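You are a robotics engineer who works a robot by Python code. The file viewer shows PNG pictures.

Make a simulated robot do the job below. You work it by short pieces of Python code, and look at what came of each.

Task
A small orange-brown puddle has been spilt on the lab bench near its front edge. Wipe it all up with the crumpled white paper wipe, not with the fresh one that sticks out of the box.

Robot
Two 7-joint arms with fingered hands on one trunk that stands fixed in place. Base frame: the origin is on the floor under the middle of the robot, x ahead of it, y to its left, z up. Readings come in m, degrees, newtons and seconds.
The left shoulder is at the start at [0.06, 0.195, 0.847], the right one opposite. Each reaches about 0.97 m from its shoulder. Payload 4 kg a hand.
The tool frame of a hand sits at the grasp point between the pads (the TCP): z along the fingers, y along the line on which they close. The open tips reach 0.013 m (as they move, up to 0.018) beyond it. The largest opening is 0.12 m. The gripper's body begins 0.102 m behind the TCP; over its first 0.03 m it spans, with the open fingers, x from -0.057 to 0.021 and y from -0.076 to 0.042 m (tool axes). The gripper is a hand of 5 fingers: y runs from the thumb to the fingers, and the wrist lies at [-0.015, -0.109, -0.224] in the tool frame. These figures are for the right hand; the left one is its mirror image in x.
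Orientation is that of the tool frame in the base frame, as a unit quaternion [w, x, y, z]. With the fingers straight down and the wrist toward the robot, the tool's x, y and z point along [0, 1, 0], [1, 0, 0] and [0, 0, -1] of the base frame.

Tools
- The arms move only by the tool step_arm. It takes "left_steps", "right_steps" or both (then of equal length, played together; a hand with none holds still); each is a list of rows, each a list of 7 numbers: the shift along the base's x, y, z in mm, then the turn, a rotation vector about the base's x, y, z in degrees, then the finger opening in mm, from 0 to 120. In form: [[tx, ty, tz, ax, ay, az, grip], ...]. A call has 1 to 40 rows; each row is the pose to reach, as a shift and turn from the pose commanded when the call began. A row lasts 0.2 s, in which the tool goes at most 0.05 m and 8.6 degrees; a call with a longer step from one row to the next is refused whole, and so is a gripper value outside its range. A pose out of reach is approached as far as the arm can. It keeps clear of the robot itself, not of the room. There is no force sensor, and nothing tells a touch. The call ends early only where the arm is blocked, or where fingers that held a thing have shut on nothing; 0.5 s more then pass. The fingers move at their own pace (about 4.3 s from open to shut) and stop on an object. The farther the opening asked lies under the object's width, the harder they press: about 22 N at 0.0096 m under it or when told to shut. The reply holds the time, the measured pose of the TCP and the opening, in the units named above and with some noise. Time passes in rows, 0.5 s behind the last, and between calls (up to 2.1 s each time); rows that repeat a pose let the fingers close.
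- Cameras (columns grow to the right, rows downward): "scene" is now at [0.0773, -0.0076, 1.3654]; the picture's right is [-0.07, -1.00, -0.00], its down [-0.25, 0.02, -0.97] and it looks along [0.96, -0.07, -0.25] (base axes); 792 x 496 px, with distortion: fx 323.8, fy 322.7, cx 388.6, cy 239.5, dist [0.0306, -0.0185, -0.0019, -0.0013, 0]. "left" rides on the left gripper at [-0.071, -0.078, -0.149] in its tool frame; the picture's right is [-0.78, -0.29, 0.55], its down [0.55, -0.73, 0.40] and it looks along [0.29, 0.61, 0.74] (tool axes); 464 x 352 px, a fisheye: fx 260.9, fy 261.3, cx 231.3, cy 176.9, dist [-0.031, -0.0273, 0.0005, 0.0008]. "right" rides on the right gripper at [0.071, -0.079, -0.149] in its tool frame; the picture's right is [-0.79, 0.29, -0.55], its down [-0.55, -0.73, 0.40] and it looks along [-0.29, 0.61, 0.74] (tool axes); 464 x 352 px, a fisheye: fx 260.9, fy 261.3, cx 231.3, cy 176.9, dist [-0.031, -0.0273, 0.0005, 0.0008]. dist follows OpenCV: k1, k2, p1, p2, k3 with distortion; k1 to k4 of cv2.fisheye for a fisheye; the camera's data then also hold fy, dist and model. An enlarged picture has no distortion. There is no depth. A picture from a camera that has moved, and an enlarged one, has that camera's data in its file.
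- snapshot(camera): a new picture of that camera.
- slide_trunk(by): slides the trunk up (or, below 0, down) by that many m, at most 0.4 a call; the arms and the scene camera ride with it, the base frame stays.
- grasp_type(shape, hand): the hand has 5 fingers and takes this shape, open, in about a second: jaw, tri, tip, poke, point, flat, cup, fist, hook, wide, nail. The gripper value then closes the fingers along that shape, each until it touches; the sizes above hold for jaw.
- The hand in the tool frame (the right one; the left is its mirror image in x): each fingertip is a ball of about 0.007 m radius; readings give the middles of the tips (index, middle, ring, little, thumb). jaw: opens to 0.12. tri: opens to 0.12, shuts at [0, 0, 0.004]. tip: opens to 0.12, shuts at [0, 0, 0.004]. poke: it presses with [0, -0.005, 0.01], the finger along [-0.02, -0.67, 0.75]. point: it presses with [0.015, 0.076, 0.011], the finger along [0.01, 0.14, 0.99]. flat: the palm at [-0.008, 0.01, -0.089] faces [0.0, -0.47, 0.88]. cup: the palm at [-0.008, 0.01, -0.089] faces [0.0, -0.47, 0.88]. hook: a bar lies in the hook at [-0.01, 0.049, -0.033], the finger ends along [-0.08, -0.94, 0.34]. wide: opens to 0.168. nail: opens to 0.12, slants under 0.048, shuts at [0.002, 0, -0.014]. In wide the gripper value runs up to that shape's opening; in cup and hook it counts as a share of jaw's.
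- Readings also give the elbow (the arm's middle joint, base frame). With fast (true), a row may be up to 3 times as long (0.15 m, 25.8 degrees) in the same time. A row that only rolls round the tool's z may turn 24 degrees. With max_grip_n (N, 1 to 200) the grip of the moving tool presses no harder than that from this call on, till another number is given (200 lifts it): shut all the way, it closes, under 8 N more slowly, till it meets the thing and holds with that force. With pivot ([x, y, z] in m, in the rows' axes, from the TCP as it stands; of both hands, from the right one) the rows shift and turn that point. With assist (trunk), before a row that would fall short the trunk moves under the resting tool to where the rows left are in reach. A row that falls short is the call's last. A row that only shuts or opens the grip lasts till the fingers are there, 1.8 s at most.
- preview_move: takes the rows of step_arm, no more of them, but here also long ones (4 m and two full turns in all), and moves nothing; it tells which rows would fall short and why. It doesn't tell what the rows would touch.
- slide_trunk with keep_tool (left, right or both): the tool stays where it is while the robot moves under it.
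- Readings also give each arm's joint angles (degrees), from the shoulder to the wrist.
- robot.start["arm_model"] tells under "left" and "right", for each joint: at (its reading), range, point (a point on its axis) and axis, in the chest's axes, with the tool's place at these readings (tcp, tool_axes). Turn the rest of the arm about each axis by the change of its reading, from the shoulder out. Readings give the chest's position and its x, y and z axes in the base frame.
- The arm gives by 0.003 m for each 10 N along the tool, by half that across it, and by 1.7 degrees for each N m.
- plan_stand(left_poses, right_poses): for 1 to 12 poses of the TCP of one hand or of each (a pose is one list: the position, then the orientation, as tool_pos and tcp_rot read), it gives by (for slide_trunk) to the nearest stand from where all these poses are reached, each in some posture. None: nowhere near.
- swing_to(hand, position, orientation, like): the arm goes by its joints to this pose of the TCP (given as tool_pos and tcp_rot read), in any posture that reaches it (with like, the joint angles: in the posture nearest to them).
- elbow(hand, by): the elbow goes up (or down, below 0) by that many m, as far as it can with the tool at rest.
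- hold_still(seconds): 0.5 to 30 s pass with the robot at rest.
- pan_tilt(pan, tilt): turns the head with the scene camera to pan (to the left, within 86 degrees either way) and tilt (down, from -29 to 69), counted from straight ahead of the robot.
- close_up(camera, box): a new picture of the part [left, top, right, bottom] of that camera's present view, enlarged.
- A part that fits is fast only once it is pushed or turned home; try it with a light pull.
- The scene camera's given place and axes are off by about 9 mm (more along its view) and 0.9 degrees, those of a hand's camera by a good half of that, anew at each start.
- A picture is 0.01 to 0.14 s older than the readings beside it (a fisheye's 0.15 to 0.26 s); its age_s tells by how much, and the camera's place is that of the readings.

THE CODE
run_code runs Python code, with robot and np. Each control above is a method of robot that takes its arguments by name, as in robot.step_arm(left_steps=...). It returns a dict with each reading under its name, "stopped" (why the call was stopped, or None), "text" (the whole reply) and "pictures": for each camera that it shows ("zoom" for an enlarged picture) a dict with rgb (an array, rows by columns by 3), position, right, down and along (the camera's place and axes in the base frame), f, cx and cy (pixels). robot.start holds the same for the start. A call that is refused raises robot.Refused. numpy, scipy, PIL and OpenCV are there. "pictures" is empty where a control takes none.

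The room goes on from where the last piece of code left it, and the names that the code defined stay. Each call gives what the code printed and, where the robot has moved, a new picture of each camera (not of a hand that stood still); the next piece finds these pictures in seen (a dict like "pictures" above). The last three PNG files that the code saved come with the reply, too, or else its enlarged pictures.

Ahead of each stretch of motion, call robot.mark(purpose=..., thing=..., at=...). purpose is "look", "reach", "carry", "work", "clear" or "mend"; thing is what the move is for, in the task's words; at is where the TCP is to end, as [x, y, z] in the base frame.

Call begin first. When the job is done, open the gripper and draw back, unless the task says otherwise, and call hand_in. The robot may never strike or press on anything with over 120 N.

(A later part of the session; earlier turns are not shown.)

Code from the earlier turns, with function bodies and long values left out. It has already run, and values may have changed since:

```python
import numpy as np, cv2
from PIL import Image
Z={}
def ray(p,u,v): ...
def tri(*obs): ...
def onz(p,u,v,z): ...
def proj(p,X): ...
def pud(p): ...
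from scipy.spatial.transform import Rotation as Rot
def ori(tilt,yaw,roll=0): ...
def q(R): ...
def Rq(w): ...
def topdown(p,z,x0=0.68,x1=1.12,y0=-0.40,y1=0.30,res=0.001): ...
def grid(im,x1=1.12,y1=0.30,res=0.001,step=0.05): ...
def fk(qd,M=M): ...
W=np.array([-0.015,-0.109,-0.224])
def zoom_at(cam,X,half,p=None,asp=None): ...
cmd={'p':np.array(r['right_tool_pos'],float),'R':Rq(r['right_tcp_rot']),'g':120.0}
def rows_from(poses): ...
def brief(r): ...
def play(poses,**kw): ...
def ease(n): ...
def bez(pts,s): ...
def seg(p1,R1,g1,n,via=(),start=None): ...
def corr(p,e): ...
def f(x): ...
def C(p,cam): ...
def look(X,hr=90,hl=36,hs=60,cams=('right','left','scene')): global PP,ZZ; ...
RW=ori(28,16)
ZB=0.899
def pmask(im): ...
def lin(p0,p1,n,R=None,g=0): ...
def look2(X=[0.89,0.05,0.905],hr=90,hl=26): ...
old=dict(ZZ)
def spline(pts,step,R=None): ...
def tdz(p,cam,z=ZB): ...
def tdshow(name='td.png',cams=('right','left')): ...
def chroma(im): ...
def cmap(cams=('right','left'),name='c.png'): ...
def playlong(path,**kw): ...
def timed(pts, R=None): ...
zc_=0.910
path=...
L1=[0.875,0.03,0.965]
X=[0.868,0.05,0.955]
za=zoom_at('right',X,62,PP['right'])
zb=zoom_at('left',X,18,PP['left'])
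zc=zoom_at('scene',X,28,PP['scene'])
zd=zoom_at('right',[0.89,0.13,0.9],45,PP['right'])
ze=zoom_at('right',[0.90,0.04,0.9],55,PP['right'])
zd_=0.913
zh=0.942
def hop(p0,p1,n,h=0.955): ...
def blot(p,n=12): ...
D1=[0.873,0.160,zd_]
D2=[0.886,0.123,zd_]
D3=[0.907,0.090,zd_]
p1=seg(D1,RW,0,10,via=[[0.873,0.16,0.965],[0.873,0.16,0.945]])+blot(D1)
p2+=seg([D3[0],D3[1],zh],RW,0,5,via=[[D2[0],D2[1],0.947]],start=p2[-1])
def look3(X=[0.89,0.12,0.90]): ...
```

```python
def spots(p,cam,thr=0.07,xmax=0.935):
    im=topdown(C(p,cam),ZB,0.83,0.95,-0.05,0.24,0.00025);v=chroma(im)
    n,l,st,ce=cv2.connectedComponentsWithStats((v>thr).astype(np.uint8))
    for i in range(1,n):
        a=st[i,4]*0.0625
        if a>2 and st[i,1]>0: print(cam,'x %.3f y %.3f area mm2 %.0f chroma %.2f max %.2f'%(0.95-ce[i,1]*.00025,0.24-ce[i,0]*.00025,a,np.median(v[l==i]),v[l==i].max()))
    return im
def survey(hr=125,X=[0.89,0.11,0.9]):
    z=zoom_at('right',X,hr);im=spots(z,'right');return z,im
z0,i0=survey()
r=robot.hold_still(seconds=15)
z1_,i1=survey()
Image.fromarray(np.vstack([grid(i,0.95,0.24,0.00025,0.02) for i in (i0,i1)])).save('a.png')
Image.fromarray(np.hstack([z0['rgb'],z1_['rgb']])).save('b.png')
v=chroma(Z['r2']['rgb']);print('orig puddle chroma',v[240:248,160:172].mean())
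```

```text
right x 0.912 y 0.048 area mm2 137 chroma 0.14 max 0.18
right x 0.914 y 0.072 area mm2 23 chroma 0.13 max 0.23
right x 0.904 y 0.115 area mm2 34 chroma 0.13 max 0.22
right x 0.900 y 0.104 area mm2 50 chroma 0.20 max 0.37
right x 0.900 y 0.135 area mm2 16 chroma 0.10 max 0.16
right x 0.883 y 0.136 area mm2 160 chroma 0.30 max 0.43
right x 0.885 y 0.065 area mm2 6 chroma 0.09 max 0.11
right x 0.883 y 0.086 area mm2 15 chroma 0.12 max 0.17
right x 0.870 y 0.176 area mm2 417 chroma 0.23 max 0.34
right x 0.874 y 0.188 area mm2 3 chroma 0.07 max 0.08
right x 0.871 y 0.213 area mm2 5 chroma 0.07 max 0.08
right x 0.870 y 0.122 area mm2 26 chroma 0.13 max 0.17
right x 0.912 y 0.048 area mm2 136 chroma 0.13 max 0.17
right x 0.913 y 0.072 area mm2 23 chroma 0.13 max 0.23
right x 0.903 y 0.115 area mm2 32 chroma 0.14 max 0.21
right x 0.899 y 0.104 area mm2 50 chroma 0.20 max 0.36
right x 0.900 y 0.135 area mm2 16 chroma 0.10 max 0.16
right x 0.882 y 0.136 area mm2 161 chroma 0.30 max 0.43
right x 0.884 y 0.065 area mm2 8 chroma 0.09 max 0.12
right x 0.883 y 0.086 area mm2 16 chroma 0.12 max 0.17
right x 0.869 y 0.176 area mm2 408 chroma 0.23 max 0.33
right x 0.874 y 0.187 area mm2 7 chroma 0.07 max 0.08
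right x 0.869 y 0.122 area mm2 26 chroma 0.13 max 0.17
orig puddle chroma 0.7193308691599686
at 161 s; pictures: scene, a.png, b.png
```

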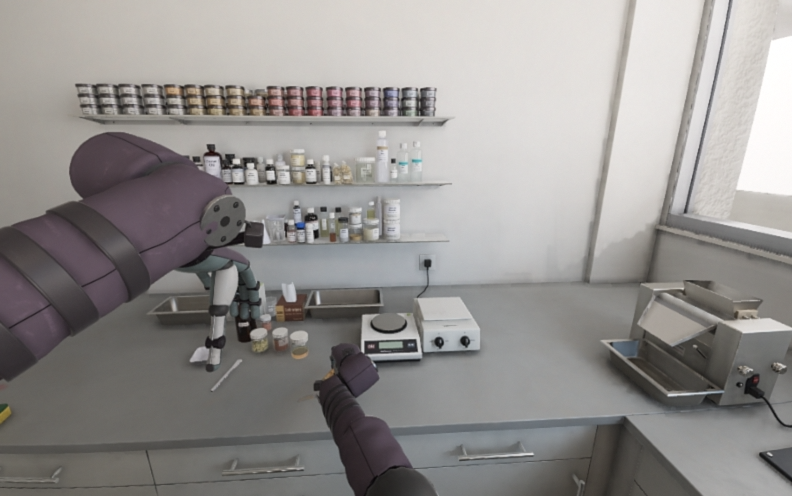

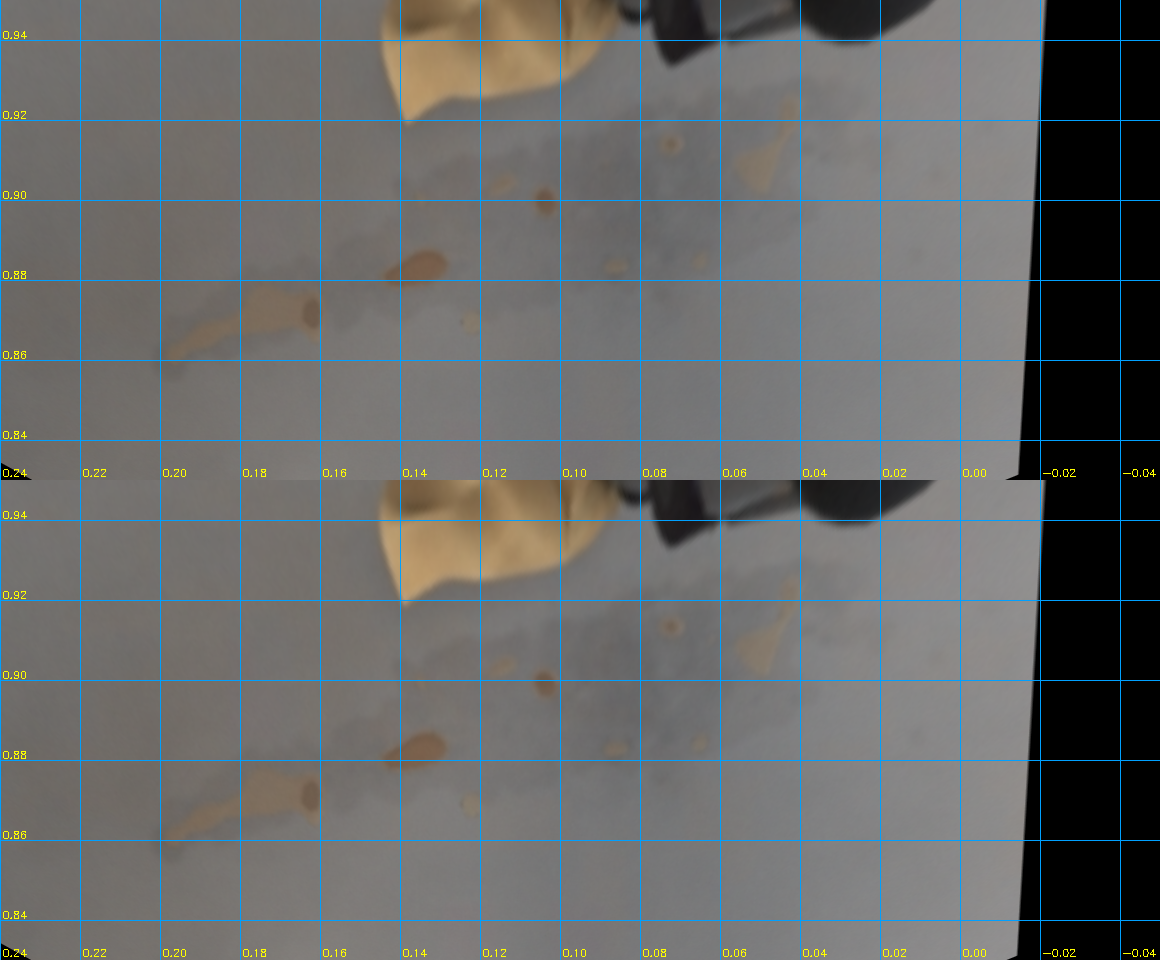

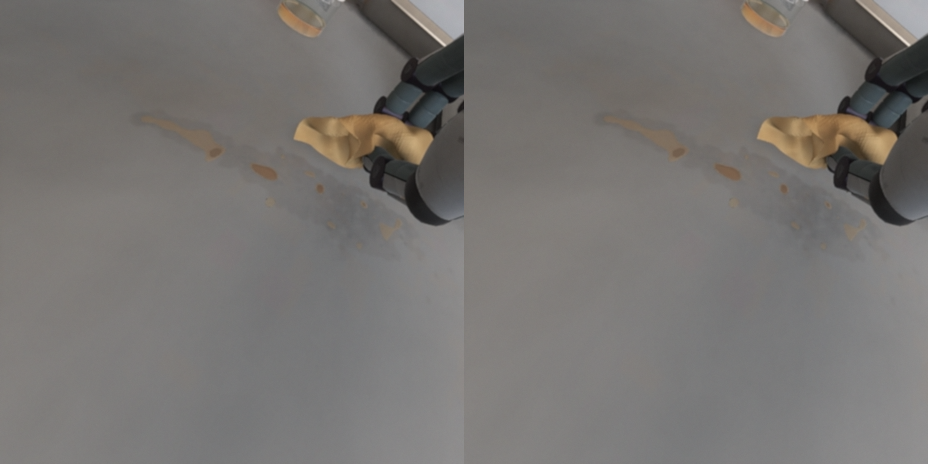

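```python
pm=np.array([0.8735,0.0317,0.9675]);cr,cl=C(za,'r'),C(zb,'l')
Lp=np.array([(206,320),(218,303),(228,290),(250,268),(267,250)],float)
s_=np.linspace(0,len(Lp)-1,120);Ld=np.stack([np.interp(s_,range(len(Lp)),Lp[:,i]) for i in (0,1)],1)
for uv in [(113,200),(150,210),(175,226),(200,243),(225,258),(245,270),(280,281),(305,277)]:
    b=min((sum(tri((cr,*uv),(cl,*w))[1]),tuple(w)) for w in Ld)
    print(uv,np.round(b[1]),round(b[0],1),(tri((cr,*uv),(cl,*b[1]))[0]-pm).round(4))
PP={c:robot.snapshot(camera=c)['pictures'][c] for c in ('scene','left','right')}
X=[0.90,0.10,0.93]
ya=zoom_at('right',X,62,PP['right']);yb=zoom_at('left',X,18,PP['left']);yc=zoom_at('scene',X,28,PP['scene'])
Image.fromarray(np.hstack([ya['rgb'],yb['rgb']])).save('a.png');Image.fromarray(yc['rgb']).save('b.png')
```

```text
(113, 200) [212. 311.] 0.0 [-0.0214  0.0418 -0.017 ]
(150, 210) [224. 295.] 0.0 [-0.0208  0.0354 -0.0139]
(175, 226) [234. 284.] 0.2 [-0.0176  0.0301 -0.0158]
(200, 243) [246. 272.] 0.0 [-0.015   0.0243 -0.0172]
(225, 258) [258. 260.] 0.0 [-0.0128  0.0185 -0.0179]
(245, 270) [267. 250.] 0.0 [-0.0109  0.0138 -0.0186]
(280, 281) [267. 250.] 6.4 [-0.0222  0.0124 -0.0056]
(305, 277) [267. 250.] 8.8 [-0.0345  0.0131  0.0085]
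at 161 s; pictures: a.png, b.png
```

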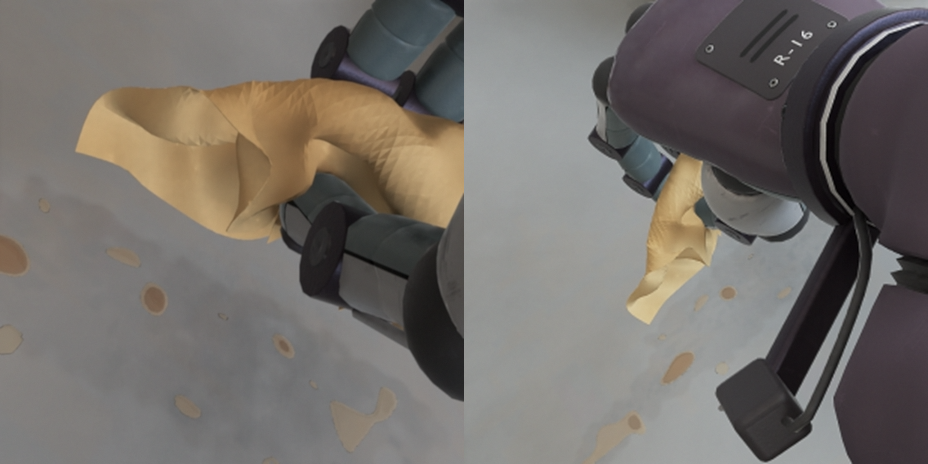

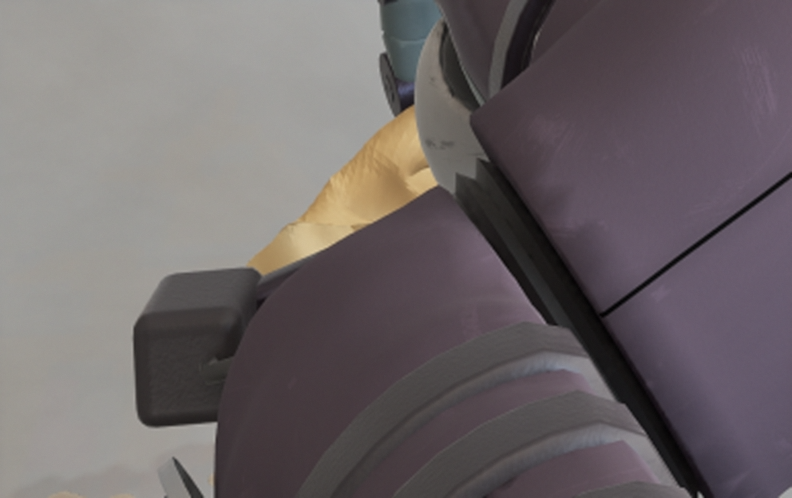

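```python
def samp(p,pts,rad=2):
    im=p['rgb'].astype(float);return [im[v-rad:v+rad+1,u-rad:u+rad+1].reshape(-1,3).mean(0).round(0) for u,v in pts]
def ratio(p,a,b):
    A_,B_=samp(p,[a,b]);return (A_/B_).round(2)
print('orig r',ratio(Z['r2'],(166,244),(166,290)),'orig l',ratio(Z['l7'],(155,402),(155,450)))
print('t36 trail r',ratio(old['right'],(85,142),(85,200)),ratio(old['right'],(165,168),(140,220)),'l',ratio(old['left'],(143,365),(143,410)),ratio(old['left'],(168,300),(110,300)),ratio(old['left'],(233,225),(170,230)))
print('now mid',ratio(ya,(10,255),(60,400)),ratio(ya,(153,299),(60,400)),'thin',ratio(ya,(352,425),(250,450)),'grey',ratio(ya,(215,350),(120,440)))
print('t134 mid',ratio(zd,(203,217),(150,330)),'thin',ratio(zd,(223,310),(150,330)),'grey',ratio(zd,(120,175),(90,260)))
```

```text
orig r [1.11 0.8  0.53] orig l [1.19 0.86 0.57]
t36 trail r [1.03 0.85 0.7 ] [1.08 0.9  0.74] l [1.02 0.85 0.7 ] [1.11 0.92 0.75] [1.05 0.9  0.77]
now mid [0.99 0.8  0.64] [0.91 0.74 0.62] thin [1.18 1.09 0.97] grey [0.92 0.89 0.9 ]
t134 mid [0.98 0.77 0.62] thin [1.06 0.98 0.89] grey [0.88 0.86 0.86]
at 161 s; pictures: none, as the robot has not moved
```

```python
fw=np.array([np.cos(np.radians(16)),np.sin(np.radians(16)),0])
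RL=Rot.from_rotvec(fw*np.radians(-15))*RW
zl=0.9155
E1=[0.877,0.162,zl]
p1=seg(E1,RL,0,9,via=[[0.877,0.162,0.955],[0.877,0.162,0.94]])
save=dict(cmd);cmd['p']=np.array(E1)
p2=timed([(0.880,0.146,zl,3.0),(0.890,0.120,zl,3.4),(0.895,0.108,zl,3.0),(0.908,0.084,zl,3.4),(0.912,0.074,zl,2.0)],R=RL)
cmd.update(save)
print(robot.preview_move(right_steps=rows_from(p1+p2[::4]))['text'][:300])
```

```text
every row is in reach
right fingertips at the last pose, as now bent (base frame): [[0.919, 0.085, 0.914], [0.92, 0.067, 0.918], [0.919, 0.051, 0.924], [0.917, 0.038, 0.942], [0.909, 0.075, 0.913]]
at 161 s; pictures: scene
```

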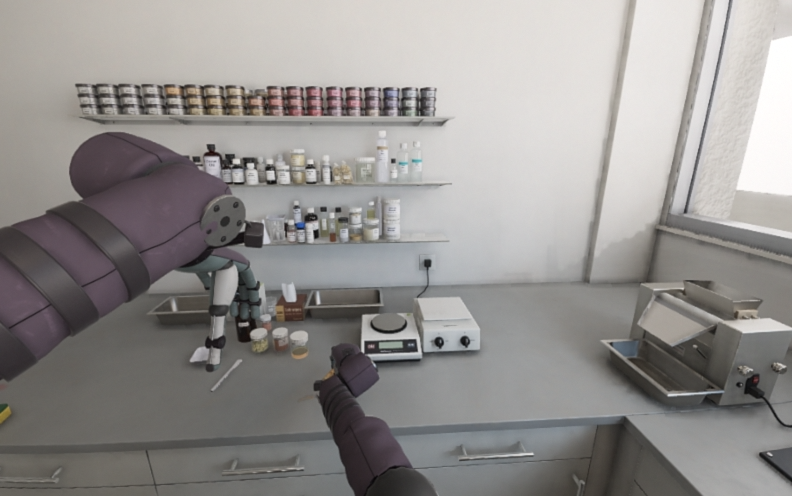

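```python
print([round(np.linalg.norm(np.array(P_)+RL.apply(W)-[0.061,-0.1935,1.047]),3) for P_ in (E1,p2[-1][0])])
robot.mark(purpose='work',thing='orange-brown puddle',at=[float(v) for v in p2[-1][0]])
r=playlong(p1+p2)
look3([0.89,0.13,0.90])
z1_,i1=survey()
```

```text
[np.float64(0.695), np.float64(0.692)]
t 167.0 stopped None pos [0.88, 0.1411, 0.9164] err mm [-1.8  0.9  0.9] rot err [ 0.15 -0.05  0.16] grip 0.0
 joints [-45.9, 89.4, -54.6, 44.9, -8.6, 6.6, 36.1] chest [0.0024, 0.0015, 1.0468]
 tips [[0.8889, 0.1507, 0.9142], [0.8894, 0.1323, 0.9183], [0.889, 0.1174, 0.9244], [0.8866, 0.1041, 0.9418], [0.8789, 0.1411, 0.9133]]
t 172.9 stopped None pos [0.8935, 0.108, 0.9164] err mm [-1.5  0.   0.9] rot err [ 0.15 -0.05  0.16] grip 0.0
 joints [-42.9, 87.2, -51.9, 46.0, -9.8, 4.5, 32.9] chest [0.0025, 0.0014, 1.0468]
 tips [[0.9024, 0.1176, 0.9142], [0.9029, 0.0992, 0.9183], [0.9025, 0.0843, 0.9244], [0.9001, 0.071, 0.9418], [0.8924, 0.108, 0.9133]]
t 178.8 stopped None pos [0.9103, 0.0751, 0.9152] err mm [-1.7  1.1 -0.3] rot err [ 0.15 -0.05  0.16] grip 0.0
 joints [-38.5, 85.2, -47.8, 44.4, -12.3, 3.8, 29.6] chest [0.0025, 0.0013, 1.0468]
 tips [[0.9192, 0.0847, 0.913], [0.9197, 0.0663, 0.9171], [0.9193, 0.0514, 0.9232], [0.9169, 0.0381, 0.9406], [0.9092, 0.0751, 0.9121]]
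right x 0.947 y 0.124 area mm2 6 chroma 0.07 max 0.07
right x 0.944 y 0.120 area mm2 9 chroma 0.07 max 0.07
right x 0.934 y 0.031 area mm2 4 chroma 0.08 max 0.09
right x 0.910 y 0.049 area mm2 100 chroma 0.11 max 0.14
right x 0.878 y 0.166 area mm2 519 chroma 0.16 max 0.22
right x 0.884 y 0.064 area mm2 4 chroma 0.08 max 0.08
right x 0.883 y 0.085 area mm2 12 chroma 0.11 max 0.14
right x 0.881 y 0.133 area mm2 23 chroma 0.11 max 0.15
right x 0.870 y 0.121 area mm2 43 chroma 0.15 max 0.19
at 179 s; pictures: scene, right, td.png, a.png, c.png
```

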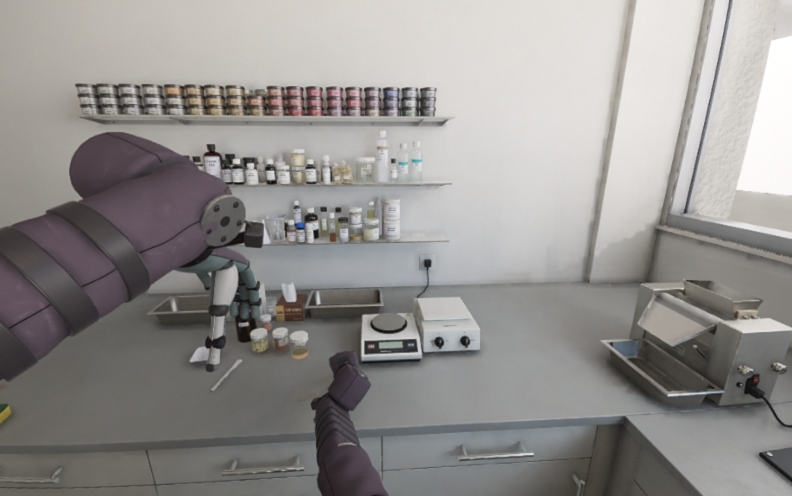

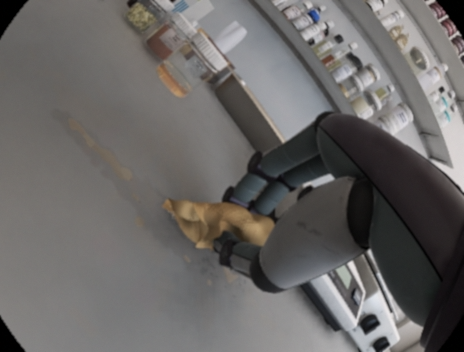

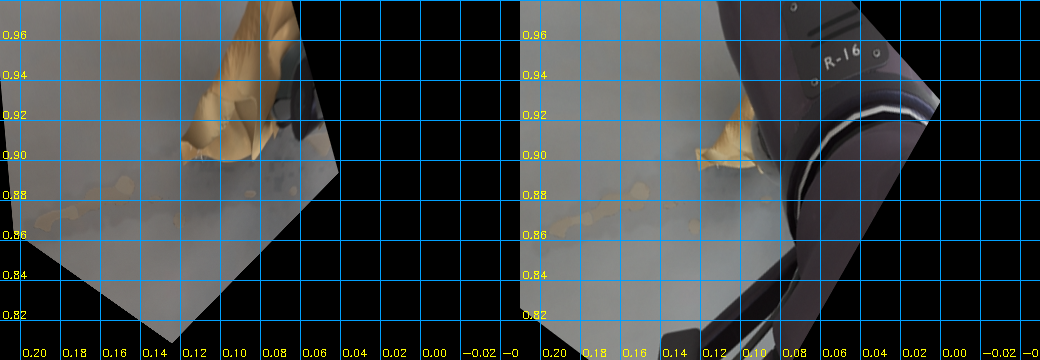

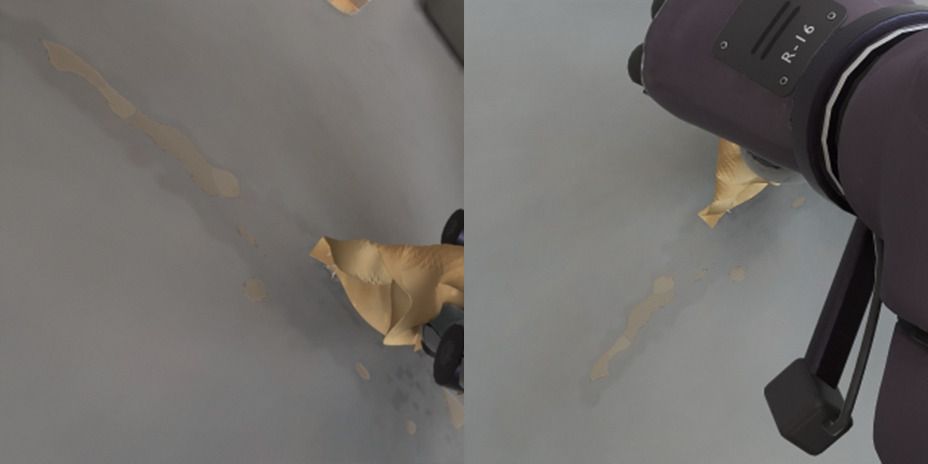

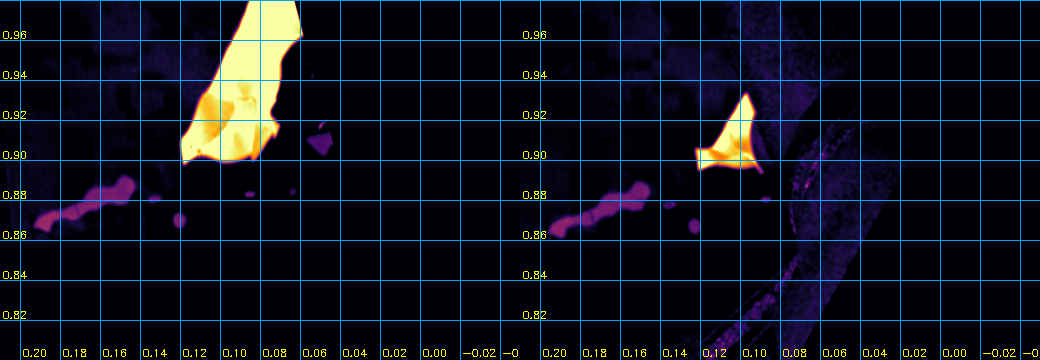

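```python
p2=timed([(0.917,0.052,zl,2.4),(0.921,0.026,zl,2.8),(0.910,0.028,zl,2.0),(0.890,0.045,zl,2.6),(0.887,0.065,zl,1.8),(0.875,0.100,zl,2.8),(0.889,0.125,zl,2.8),(0.883,0.148,zl,3.6),(0.876,0.165,zl,3.6),(0.873,0.172,zl,3.6),(0.873,0.172,0.928,3.0)],R=RL)
L1=[0.880,0.02,0.962]
p3=seg(L1,RW,0,11,via=[[0.873,0.172,0.962],[0.873,0.13,0.965]],start=p2[-1])
print(robot.preview_move(right_steps=rows_from(p2[::6]+p3))['text'][:30])
robot.mark(purpose='work',thing='orange-brown puddle',at=[float(v) for v in p2[-1][0]])
r=playlong(p2)
robot.mark(purpose='carry',thing='crumpled white paper wipe',at=[0.893,-0.246,0.925])
r=play(p3)
look3([0.89,0.11,0.90])
z1_,i1=survey(hr=110)
```

```text
every row is in reach
right fi
t 186.9 stopped None pos [0.9027, 0.0307, 0.9176] err mm [-2.6  0.7  2.1] rot err [ 0.15 -0.05  0.16] grip 0.0
 joints [-39.4, 79.7, -46.8, 55.5, -11.0, -3.1, 25.0] chest [0.0025, 0.0013, 1.0468]
 tips [[0.9116, 0.0403, 0.9154], [0.9121, 0.0219, 0.9195], [0.9117, 0.007, 0.9256], [0.9093, -0.0063, 0.943], [0.9016, 0.0307, 0.9145]]
t 195.1 stopped None pos [0.8783, 0.1124, 0.9164] err mm [-2.2  0.7  0.9] rot err [ 0.15 -0.05  0.16] grip 0.0
 joints [-46.9, 86.6, -54.3, 51.4, -4.5, 2.5, 30.5] chest [0.0024, 0.0015, 1.0468]
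 tips [[0.8872, 0.122, 0.9142], [0.8877, 0.1036, 0.9183], [0.8873, 0.0887, 0.9244], [0.8849, 0.0754, 0.9418], [0.8772, 0.1124, 0.9133]]
t 203.3 stopped None pos [0.8751, 0.1621, 0.917] err mm [-2.5  0.7  1.5] rot err [ 0.15 -0.05  0.16] grip 0.0
 joints [-46.4, 91.6, -56.4, 40.9, -5.4, 9.8, 35.7] chest [0.0024, 0.0016, 1.0468]
 tips [[0.884, 0.1717, 0.9148], [0.8845, 0.1533, 0.9189], [0.8841, 0.1384, 0.925], [0.8817, 0.1251, 0.9424], [0.874, 0.1621, 0.9139]]
t 211.4 stopped None pos [0.8718, 0.1718, 0.928] err mm [-1.2 -0.2  0. ] rot err [ 0.15 -0.05  0.16] grip 0.0
 joints [-47.0, 91.1, -56.0, 39.8, -5.8, 11.7, 35.7] chest [0.0024, 0.0016, 1.0468]
 tips [[0.8807, 0.1814, 0.9258], [0.8812, 0.163, 0.9299], [0.8808, 0.1481, 0.936], [0.8784, 0.1348, 0.9534], [0.8707, 0.1718, 0.9249]]
t 214.0 stopped None pos [0.8773, 0.0194, 0.9633] err mm [-2.7 -0.6  1.3] rot err [ 0.04  0.09 -0.08] grip 0.0
 joints [-33.3, 62.9, -27.6, 64.4, -8.6, -2.6, 14.5] chest [0.0025, 0.001, 1.0468]
 tips [[0.8861, 0.0293, 0.9629], [0.8867, 0.0104, 0.9622], [0.8866, -0.0055, 0.9645], [0.8853, -0.0226, 0.9782], [0.876, 0.0202, 0.9604]]
right x 0.916 y 0.076 area mm2 197 chroma 0.27 max 0.45
right x 0.902 y 0.115 area mm2 111 chroma 0.19 max 0.28
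right x 0.889 y 0.081 area mm2 282 chroma 0.17 max 0.24
right x 0.888 y 0.115 area mm2 62 chroma 0.11 max 0.16
right x 0.875 y 0.172 area mm2 119 chroma 0.13 max 0.23
at 214 s; pictures: scene, right, td.png, a.png, c.png
```

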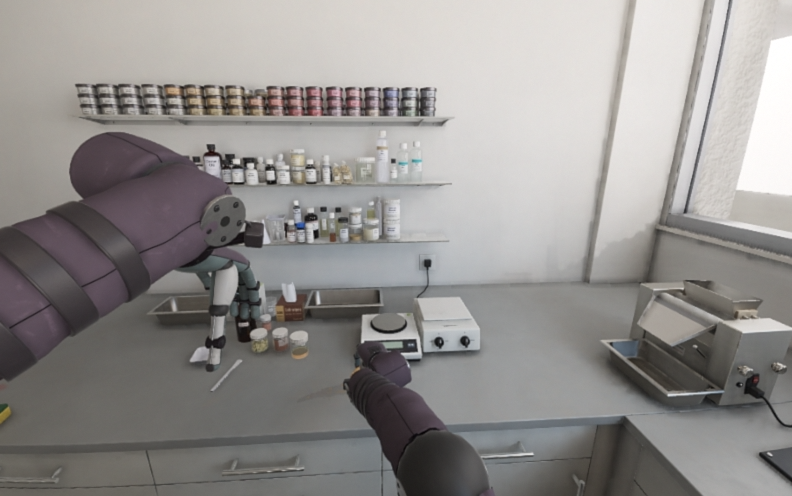

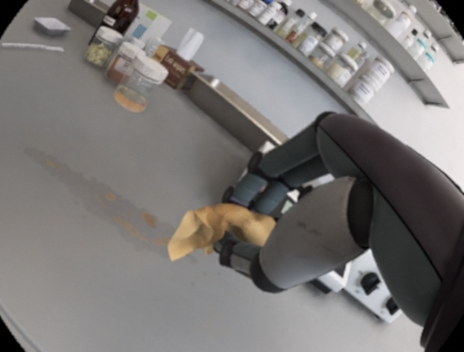

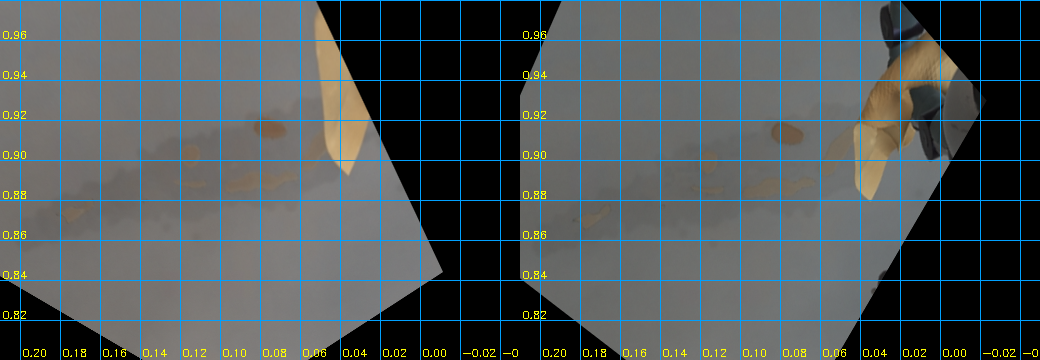

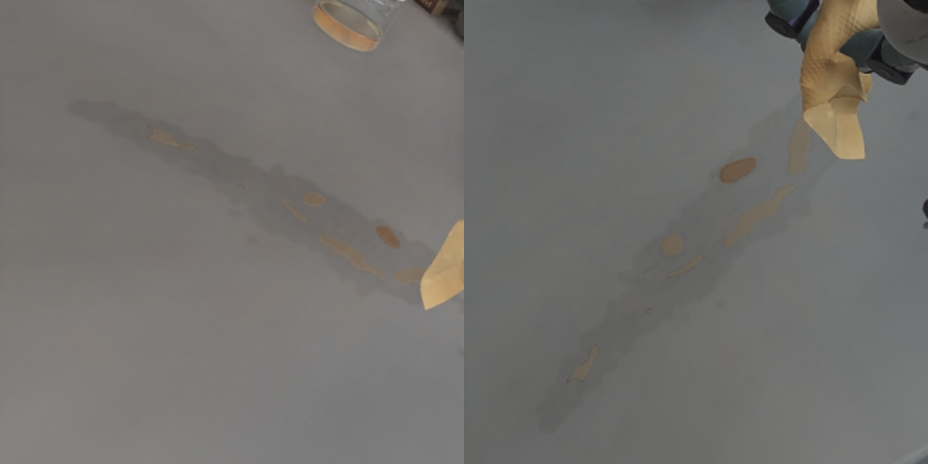

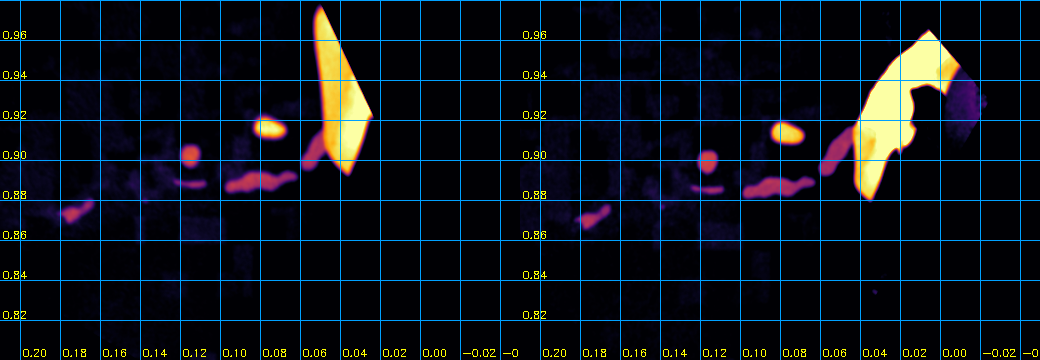

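```python
X=[0.868,0.03,0.95]
ya=zoom_at('right',X,62,PP['right']);yb=zoom_at('left',X,16,PP['left']);yc=zoom_at('scene',[0.885,0.08,0.91],40,PP['scene'])
Image.fromarray(np.hstack([ya['rgb'],yb['rgb']])).save('a.png');Image.fromarray(yc['rgb']).save('b.png')
```

```text
at 214 s; pictures: a.png, b.png
```

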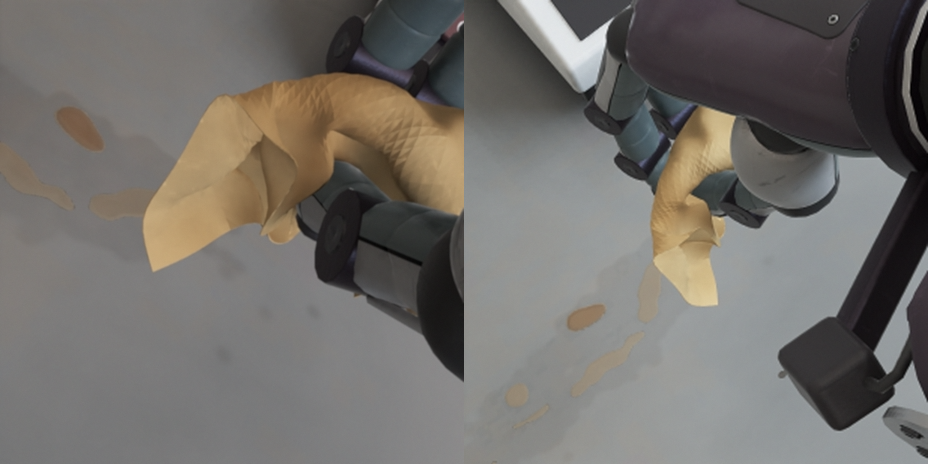

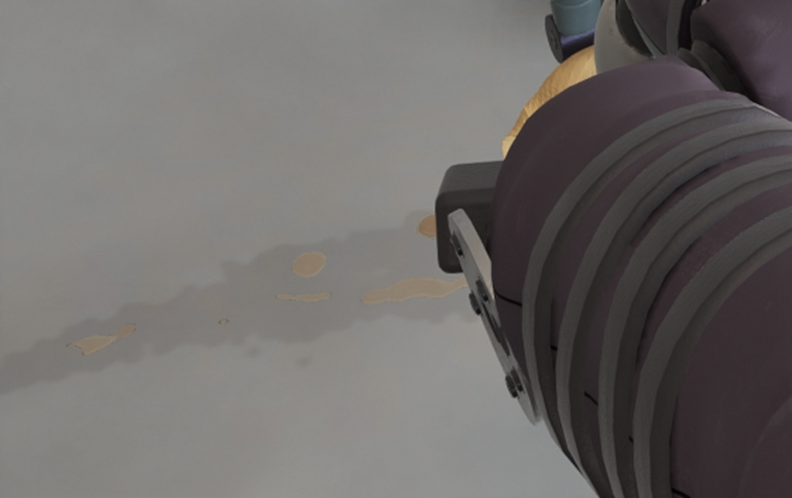

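```python
pm=np.array(r['right_tool_pos']);cr,cl=C(ya,'r'),C(yb,'l')
for n,a,b in (('corner',(153,272),(254,306)),('bend',(144,222),(228,305)),('top',(221,96),(190,260)),('tipB',(262,233),(255,246))):
    X,e=tri((cr,*a),(cl,*b));print(n,(X-pm).round(4),e,'rolled',(RL*RW.inv()).apply(X-pm).round(4))
print('drop',tri((cr,80,129),(cl,122,317)))
```

```text
corner [-0.0421  0.0223 -0.0082] [0.9, 0.9] rolled [-0.0412  0.0192 -0.0165]
bend [-0.0344  0.0285 -0.0087] [1.1, 1.1] rolled [-0.0334  0.0251 -0.0179]
top [-0.0292  0.0322  0.0173] [0.8, 0.8] rolled [-0.0301  0.0352  0.0066]
tipB [-0.0263  0.0108 -0.0006] [0.5, 0.5] rolled [-0.0261  0.0101 -0.0051]
drop (array([0.9123, 0.0756, 0.9008]), [1.2, 1.2])
at 214 s; pictures: none, as the robot has not moved
```

```python
F1=[0.918,0.069,0.9125]
robot.mark(purpose='work',thing='orange-brown puddle',at=F1)
r=play(seg(F1,RW,0,8,via=[[0.918,0.069,0.955]]))
p2=timed([(0.916,0.072,0.912,7.0)])
r=play(p2,max_grip_n=3)
look3([0.90,0.08,0.90])
```

```text
t 216.3 stopped None pos [0.9154, 0.07, 0.9138] err mm [-2.6  1.   1.3] rot err [ 0.03 -0.11  0.09] grip 0.0
 joints [-30.3, 79.0, -29.4, 42.7, -9.3, 3.4, 20.9] chest [0.0026, 0.0012, 1.0468]
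 tips [[0.9242, 0.0799, 0.9134], [0.9248, 0.0611, 0.9128], [0.9247, 0.0451, 0.915], [0.9235, 0.028, 0.9287], [0.9141, 0.0708, 0.9109]]
t 223.3 stopped None pos [0.9135, 0.0713, 0.9133] err mm [-2.5 -0.7  1.3] rot err [ 0.04 -0.09  0.  ] grip 0.0
 joints [-31.0, 79.0, -30.2, 43.2, -8.8, 3.3, 21.3] chest [0.0025, 0.0011, 1.0468]
 tips [[0.9223, 0.0812, 0.9129], [0.9239, 0.0627, 0.9116], [0.9219, 0.0461, 0.9137], [0.9215, 0.0293, 0.9282], [0.9122, 0.072, 0.9095]]
at 223 s; pictures: scene, right, td.png, a.png, c.png
```

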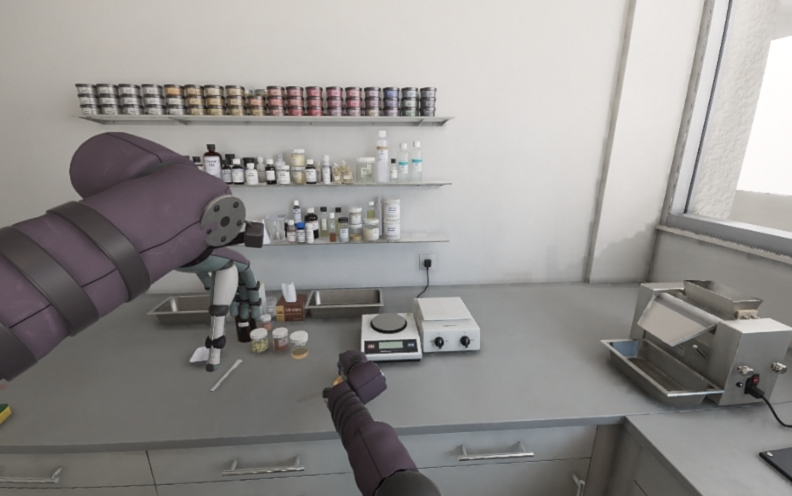

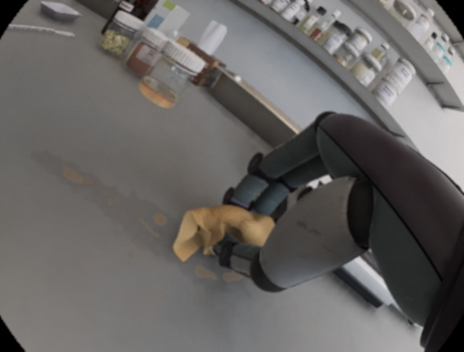

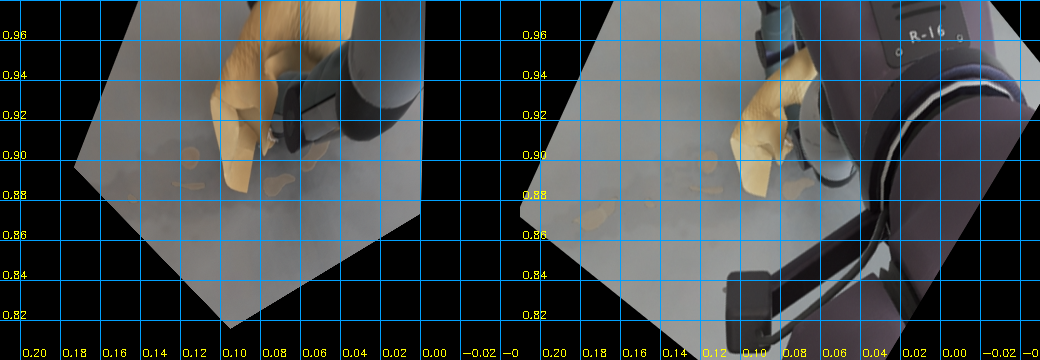

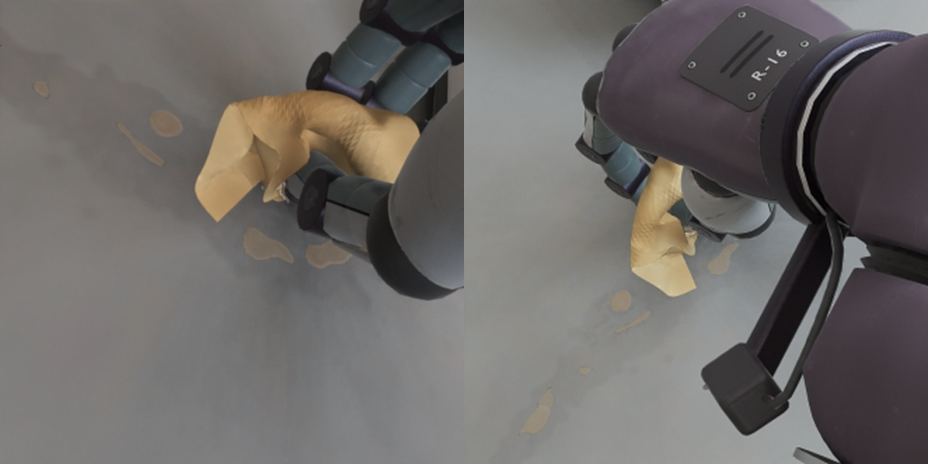

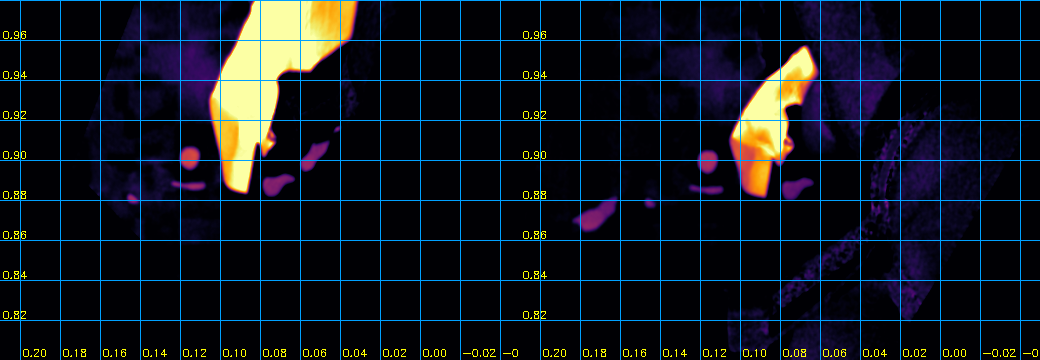

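```python
zl=0.912
p2=timed([(0.920,0.043,zl,2.6),(0.904,0.050,zl,2.6),(0.890,0.070,zl,2.8),(0.888,0.092,zl,2.6),(0.902,0.112,zl,3.0),(0.888,0.117,zl,2.4),(0.882,0.144,zl,2.6),(0.876,0.166,zl,2.8),(0.871,0.180,zl,3.6),(0.871,0.180,0.924,2.6)])
L1=[0.880,0.0,0.962]
p3=seg(L1,RW,0,11,via=[[0.871,0.18,0.962],[0.873,0.13,0.965]],start=p2[-1])
print(robot.preview_move(right_steps=rows_from(p2[::6]+p3))['text'][:30])
robot.mark(purpose='work',thing='orange-brown puddle',at=[float(v) for v in p2[-1][0]])
r=playlong(p2)
look3([0.885,0.15,0.90])
```

```text
every row is in reach
right fi
t 230.6 stopped None pos [0.891, 0.0606, 0.9125] err mm [-2.4 -1.3  0.5] rot err [-0.05 -0.02 -0.01] grip 0.0
 joints [-34.7, 74.0, -32.5, 55.3, -5.1, -2.7, 18.8] chest [0.0023, 0.0011, 1.0468]
 tips [[0.8998, 0.0705, 0.9121], [0.9014, 0.052, 0.9108], [0.8994, 0.0354, 0.9129], [0.899, 0.0186, 0.9275], [0.8897, 0.0613, 0.9087]]
t 237.8 stopped None pos [0.9002, 0.1126, 0.9138] err mm [-0.9 -0.4  1.8] rot err [ 0.03 -0.11  0.09] grip 0.0
 joints [-35.9, 82.4, -37.0, 41.8, -3.4, 4.6, 24.3] chest [0.0022, 0.0012, 1.0468]
 tips [[0.9092, 0.1219, 0.913], [0.9106, 0.104, 0.9121], [0.9087, 0.0875, 0.9142], [0.9083, 0.0706, 0.9287], [0.8989, 0.1133, 0.91]]
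t 245.2 stopped None pos [0.874, 0.1644, 0.9145] err mm [-2.7  0.7  2.5] rot err [ 0.04 -0.09  0.  ] grip 0.0
 joints [-43.3, 85.7, -45.3, 43.5, 1.2, 5.1, 30.5] chest [0.0023, 0.0014, 1.0468]
 tips [[0.883, 0.1736, 0.9137], [0.8844, 0.1558, 0.9128], [0.8824, 0.1392, 0.9149], [0.882, 0.1224, 0.9294], [0.8727, 0.1651, 0.9107]]
t 252.1 stopped None pos [0.8692, 0.1795, 0.9231] err mm [-1.8 -0.5 -0.9] rot err [ 0.04 -0.09  0.  ] grip 0.0
 joints [-44.6, 86.2, -46.6, 42.0, 1.4, 7.3, 32.1] chest [0.0024, 0.0015, 1.0468]
 tips [[0.8782, 0.1887, 0.9223], [0.879, 0.17, 0.9227], [0.8776, 0.1543, 0.9235], [0.8772, 0.1375, 0.938], [0.8664, 0.1803, 0.9191]]
at 252 s; pictures: scene, right, td.png, a.png, c.png
```

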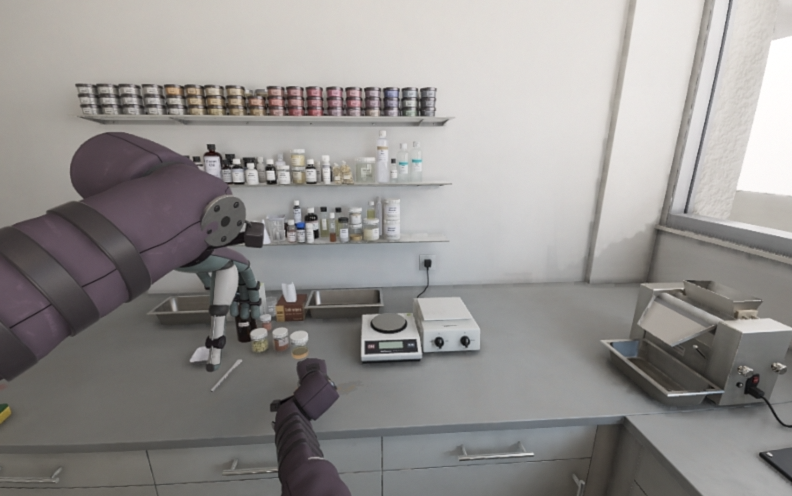

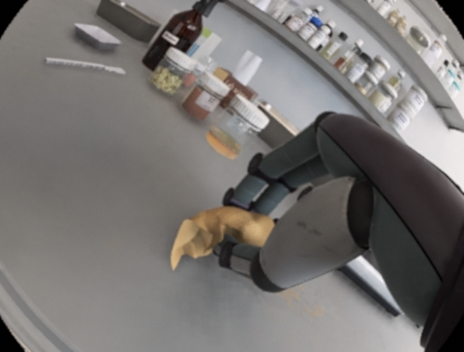

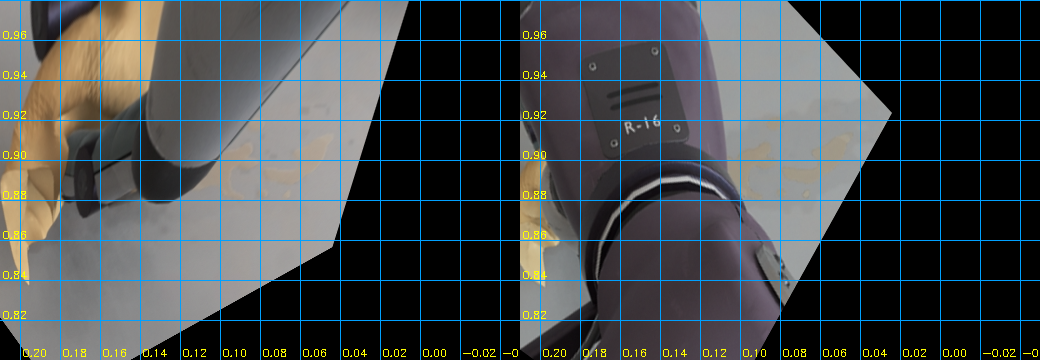

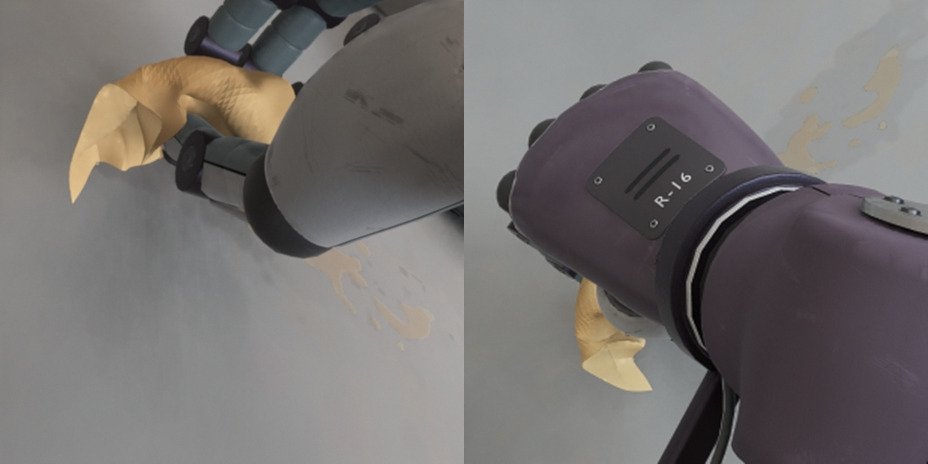

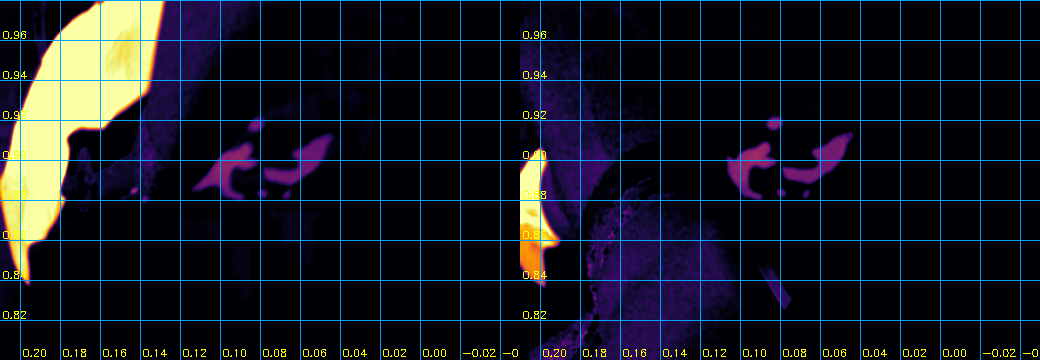

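```python
robot.mark(purpose='carry',thing='crumpled white paper wipe',at=[0.893,-0.246,0.925])
L1=[0.885,0.0,0.955]
r=play(seg(L1,RW,0,11,via=[[0.871,0.18,0.955],[0.875,0.13,0.958]]))
look3([0.89,0.11,0.90])
z1_,i1=survey(hr=110)
```

```text
t 254.9 stopped None pos [0.8829, -0.0006, 0.9561] err mm [-2.1 -0.6  1.1] rot err [ 0.04 -0.09  0.  ] grip 0.0
 joints [-30.1, 61.9, -24.7, 64.5, -7.7, -3.3, 10.1] chest [0.0025, 0.001, 1.0468]
 tips [[0.8919, 0.0086, 0.9553], [0.8927, -0.0101, 0.9557], [0.8913, -0.0258, 0.9565], [0.8909, -0.0426, 0.971], [0.8801, 0.0002, 0.9521]]
right x 0.918 y 0.081 area mm2 60 chroma 0.13 max 0.22
right x 0.899 y 0.058 area mm2 384 chroma 0.18 max 0.23
right x 0.894 y 0.104 area mm2 764 chroma 0.19 max 0.27
right x 0.886 y 0.151 area mm2 384 chroma 0.27 max 0.41
right x 0.884 y 0.077 area mm2 17 chroma 0.12 max 0.17
right x 0.883 y 0.065 area mm2 13 chroma 0.10 max 0.13
right x 0.871 y 0.173 area mm2 30 chroma 0.13 max 0.20
at 255 s; pictures: scene, right, td.png, a.png, c.png
```

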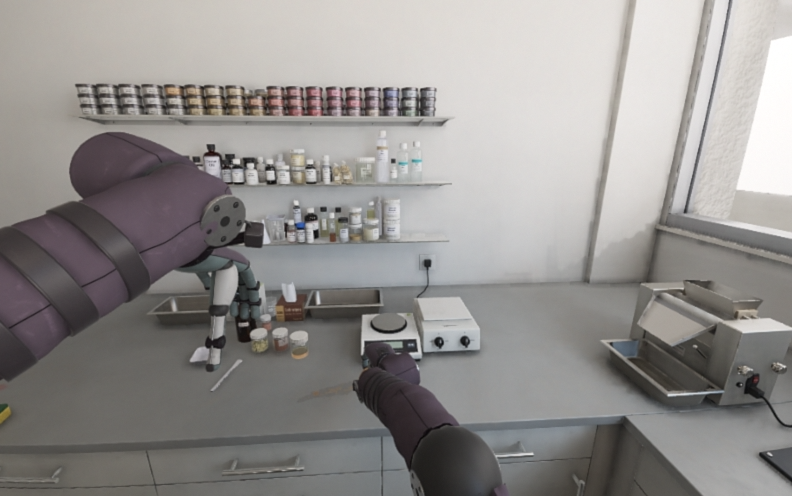

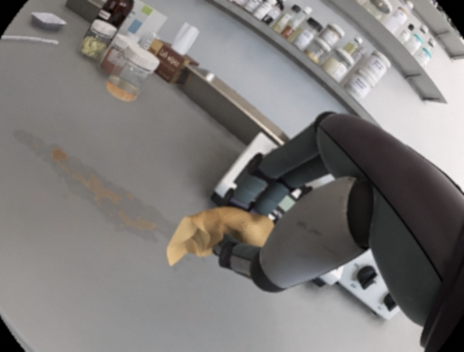

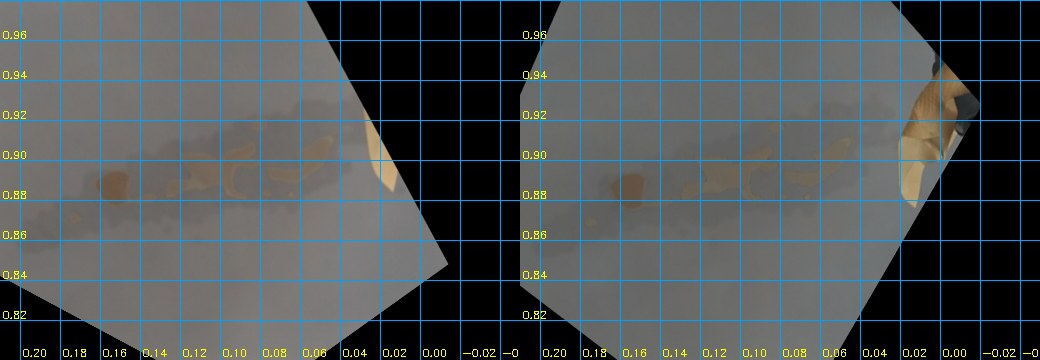

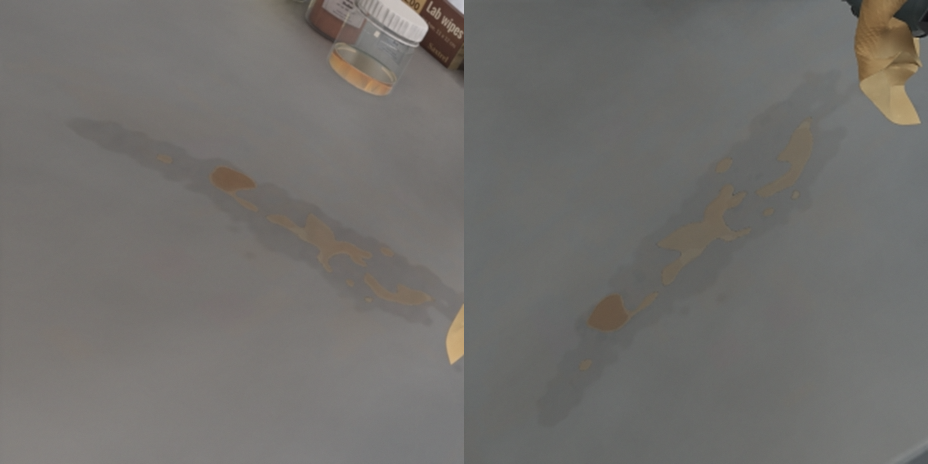

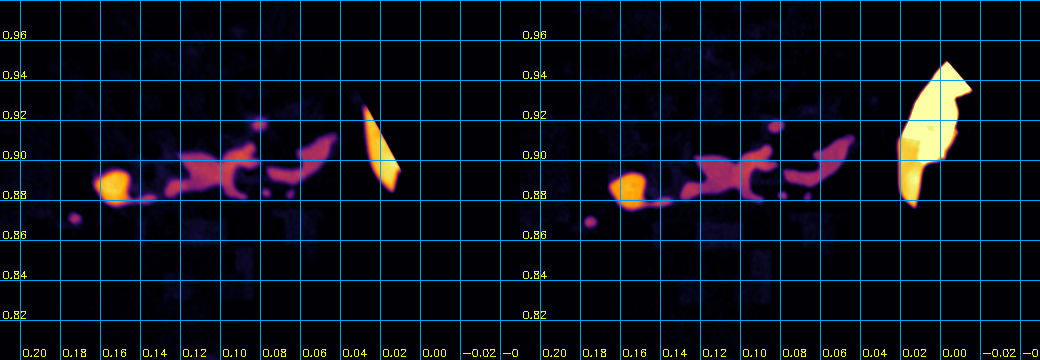

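```python
X=[0.868,0.012,0.947]
ya=zoom_at('right',X,55,PP['right']);yb=zoom_at('left',X,13,PP['left'])
Image.fromarray(np.hstack([ya['rgb'],yb['rgb']])).save('a.png')
yd=zoom_at('right',[0.886,0.15,0.899],16,PP['right']);ye=zoom_at('left',[0.886,0.15,0.899],8,PP['left'])
Image.fromarray(np.hstack([yd['rgb'],ye['rgb']])).save('b.png')
```

```text
at 255 s; pictures: a.png, b.png
```

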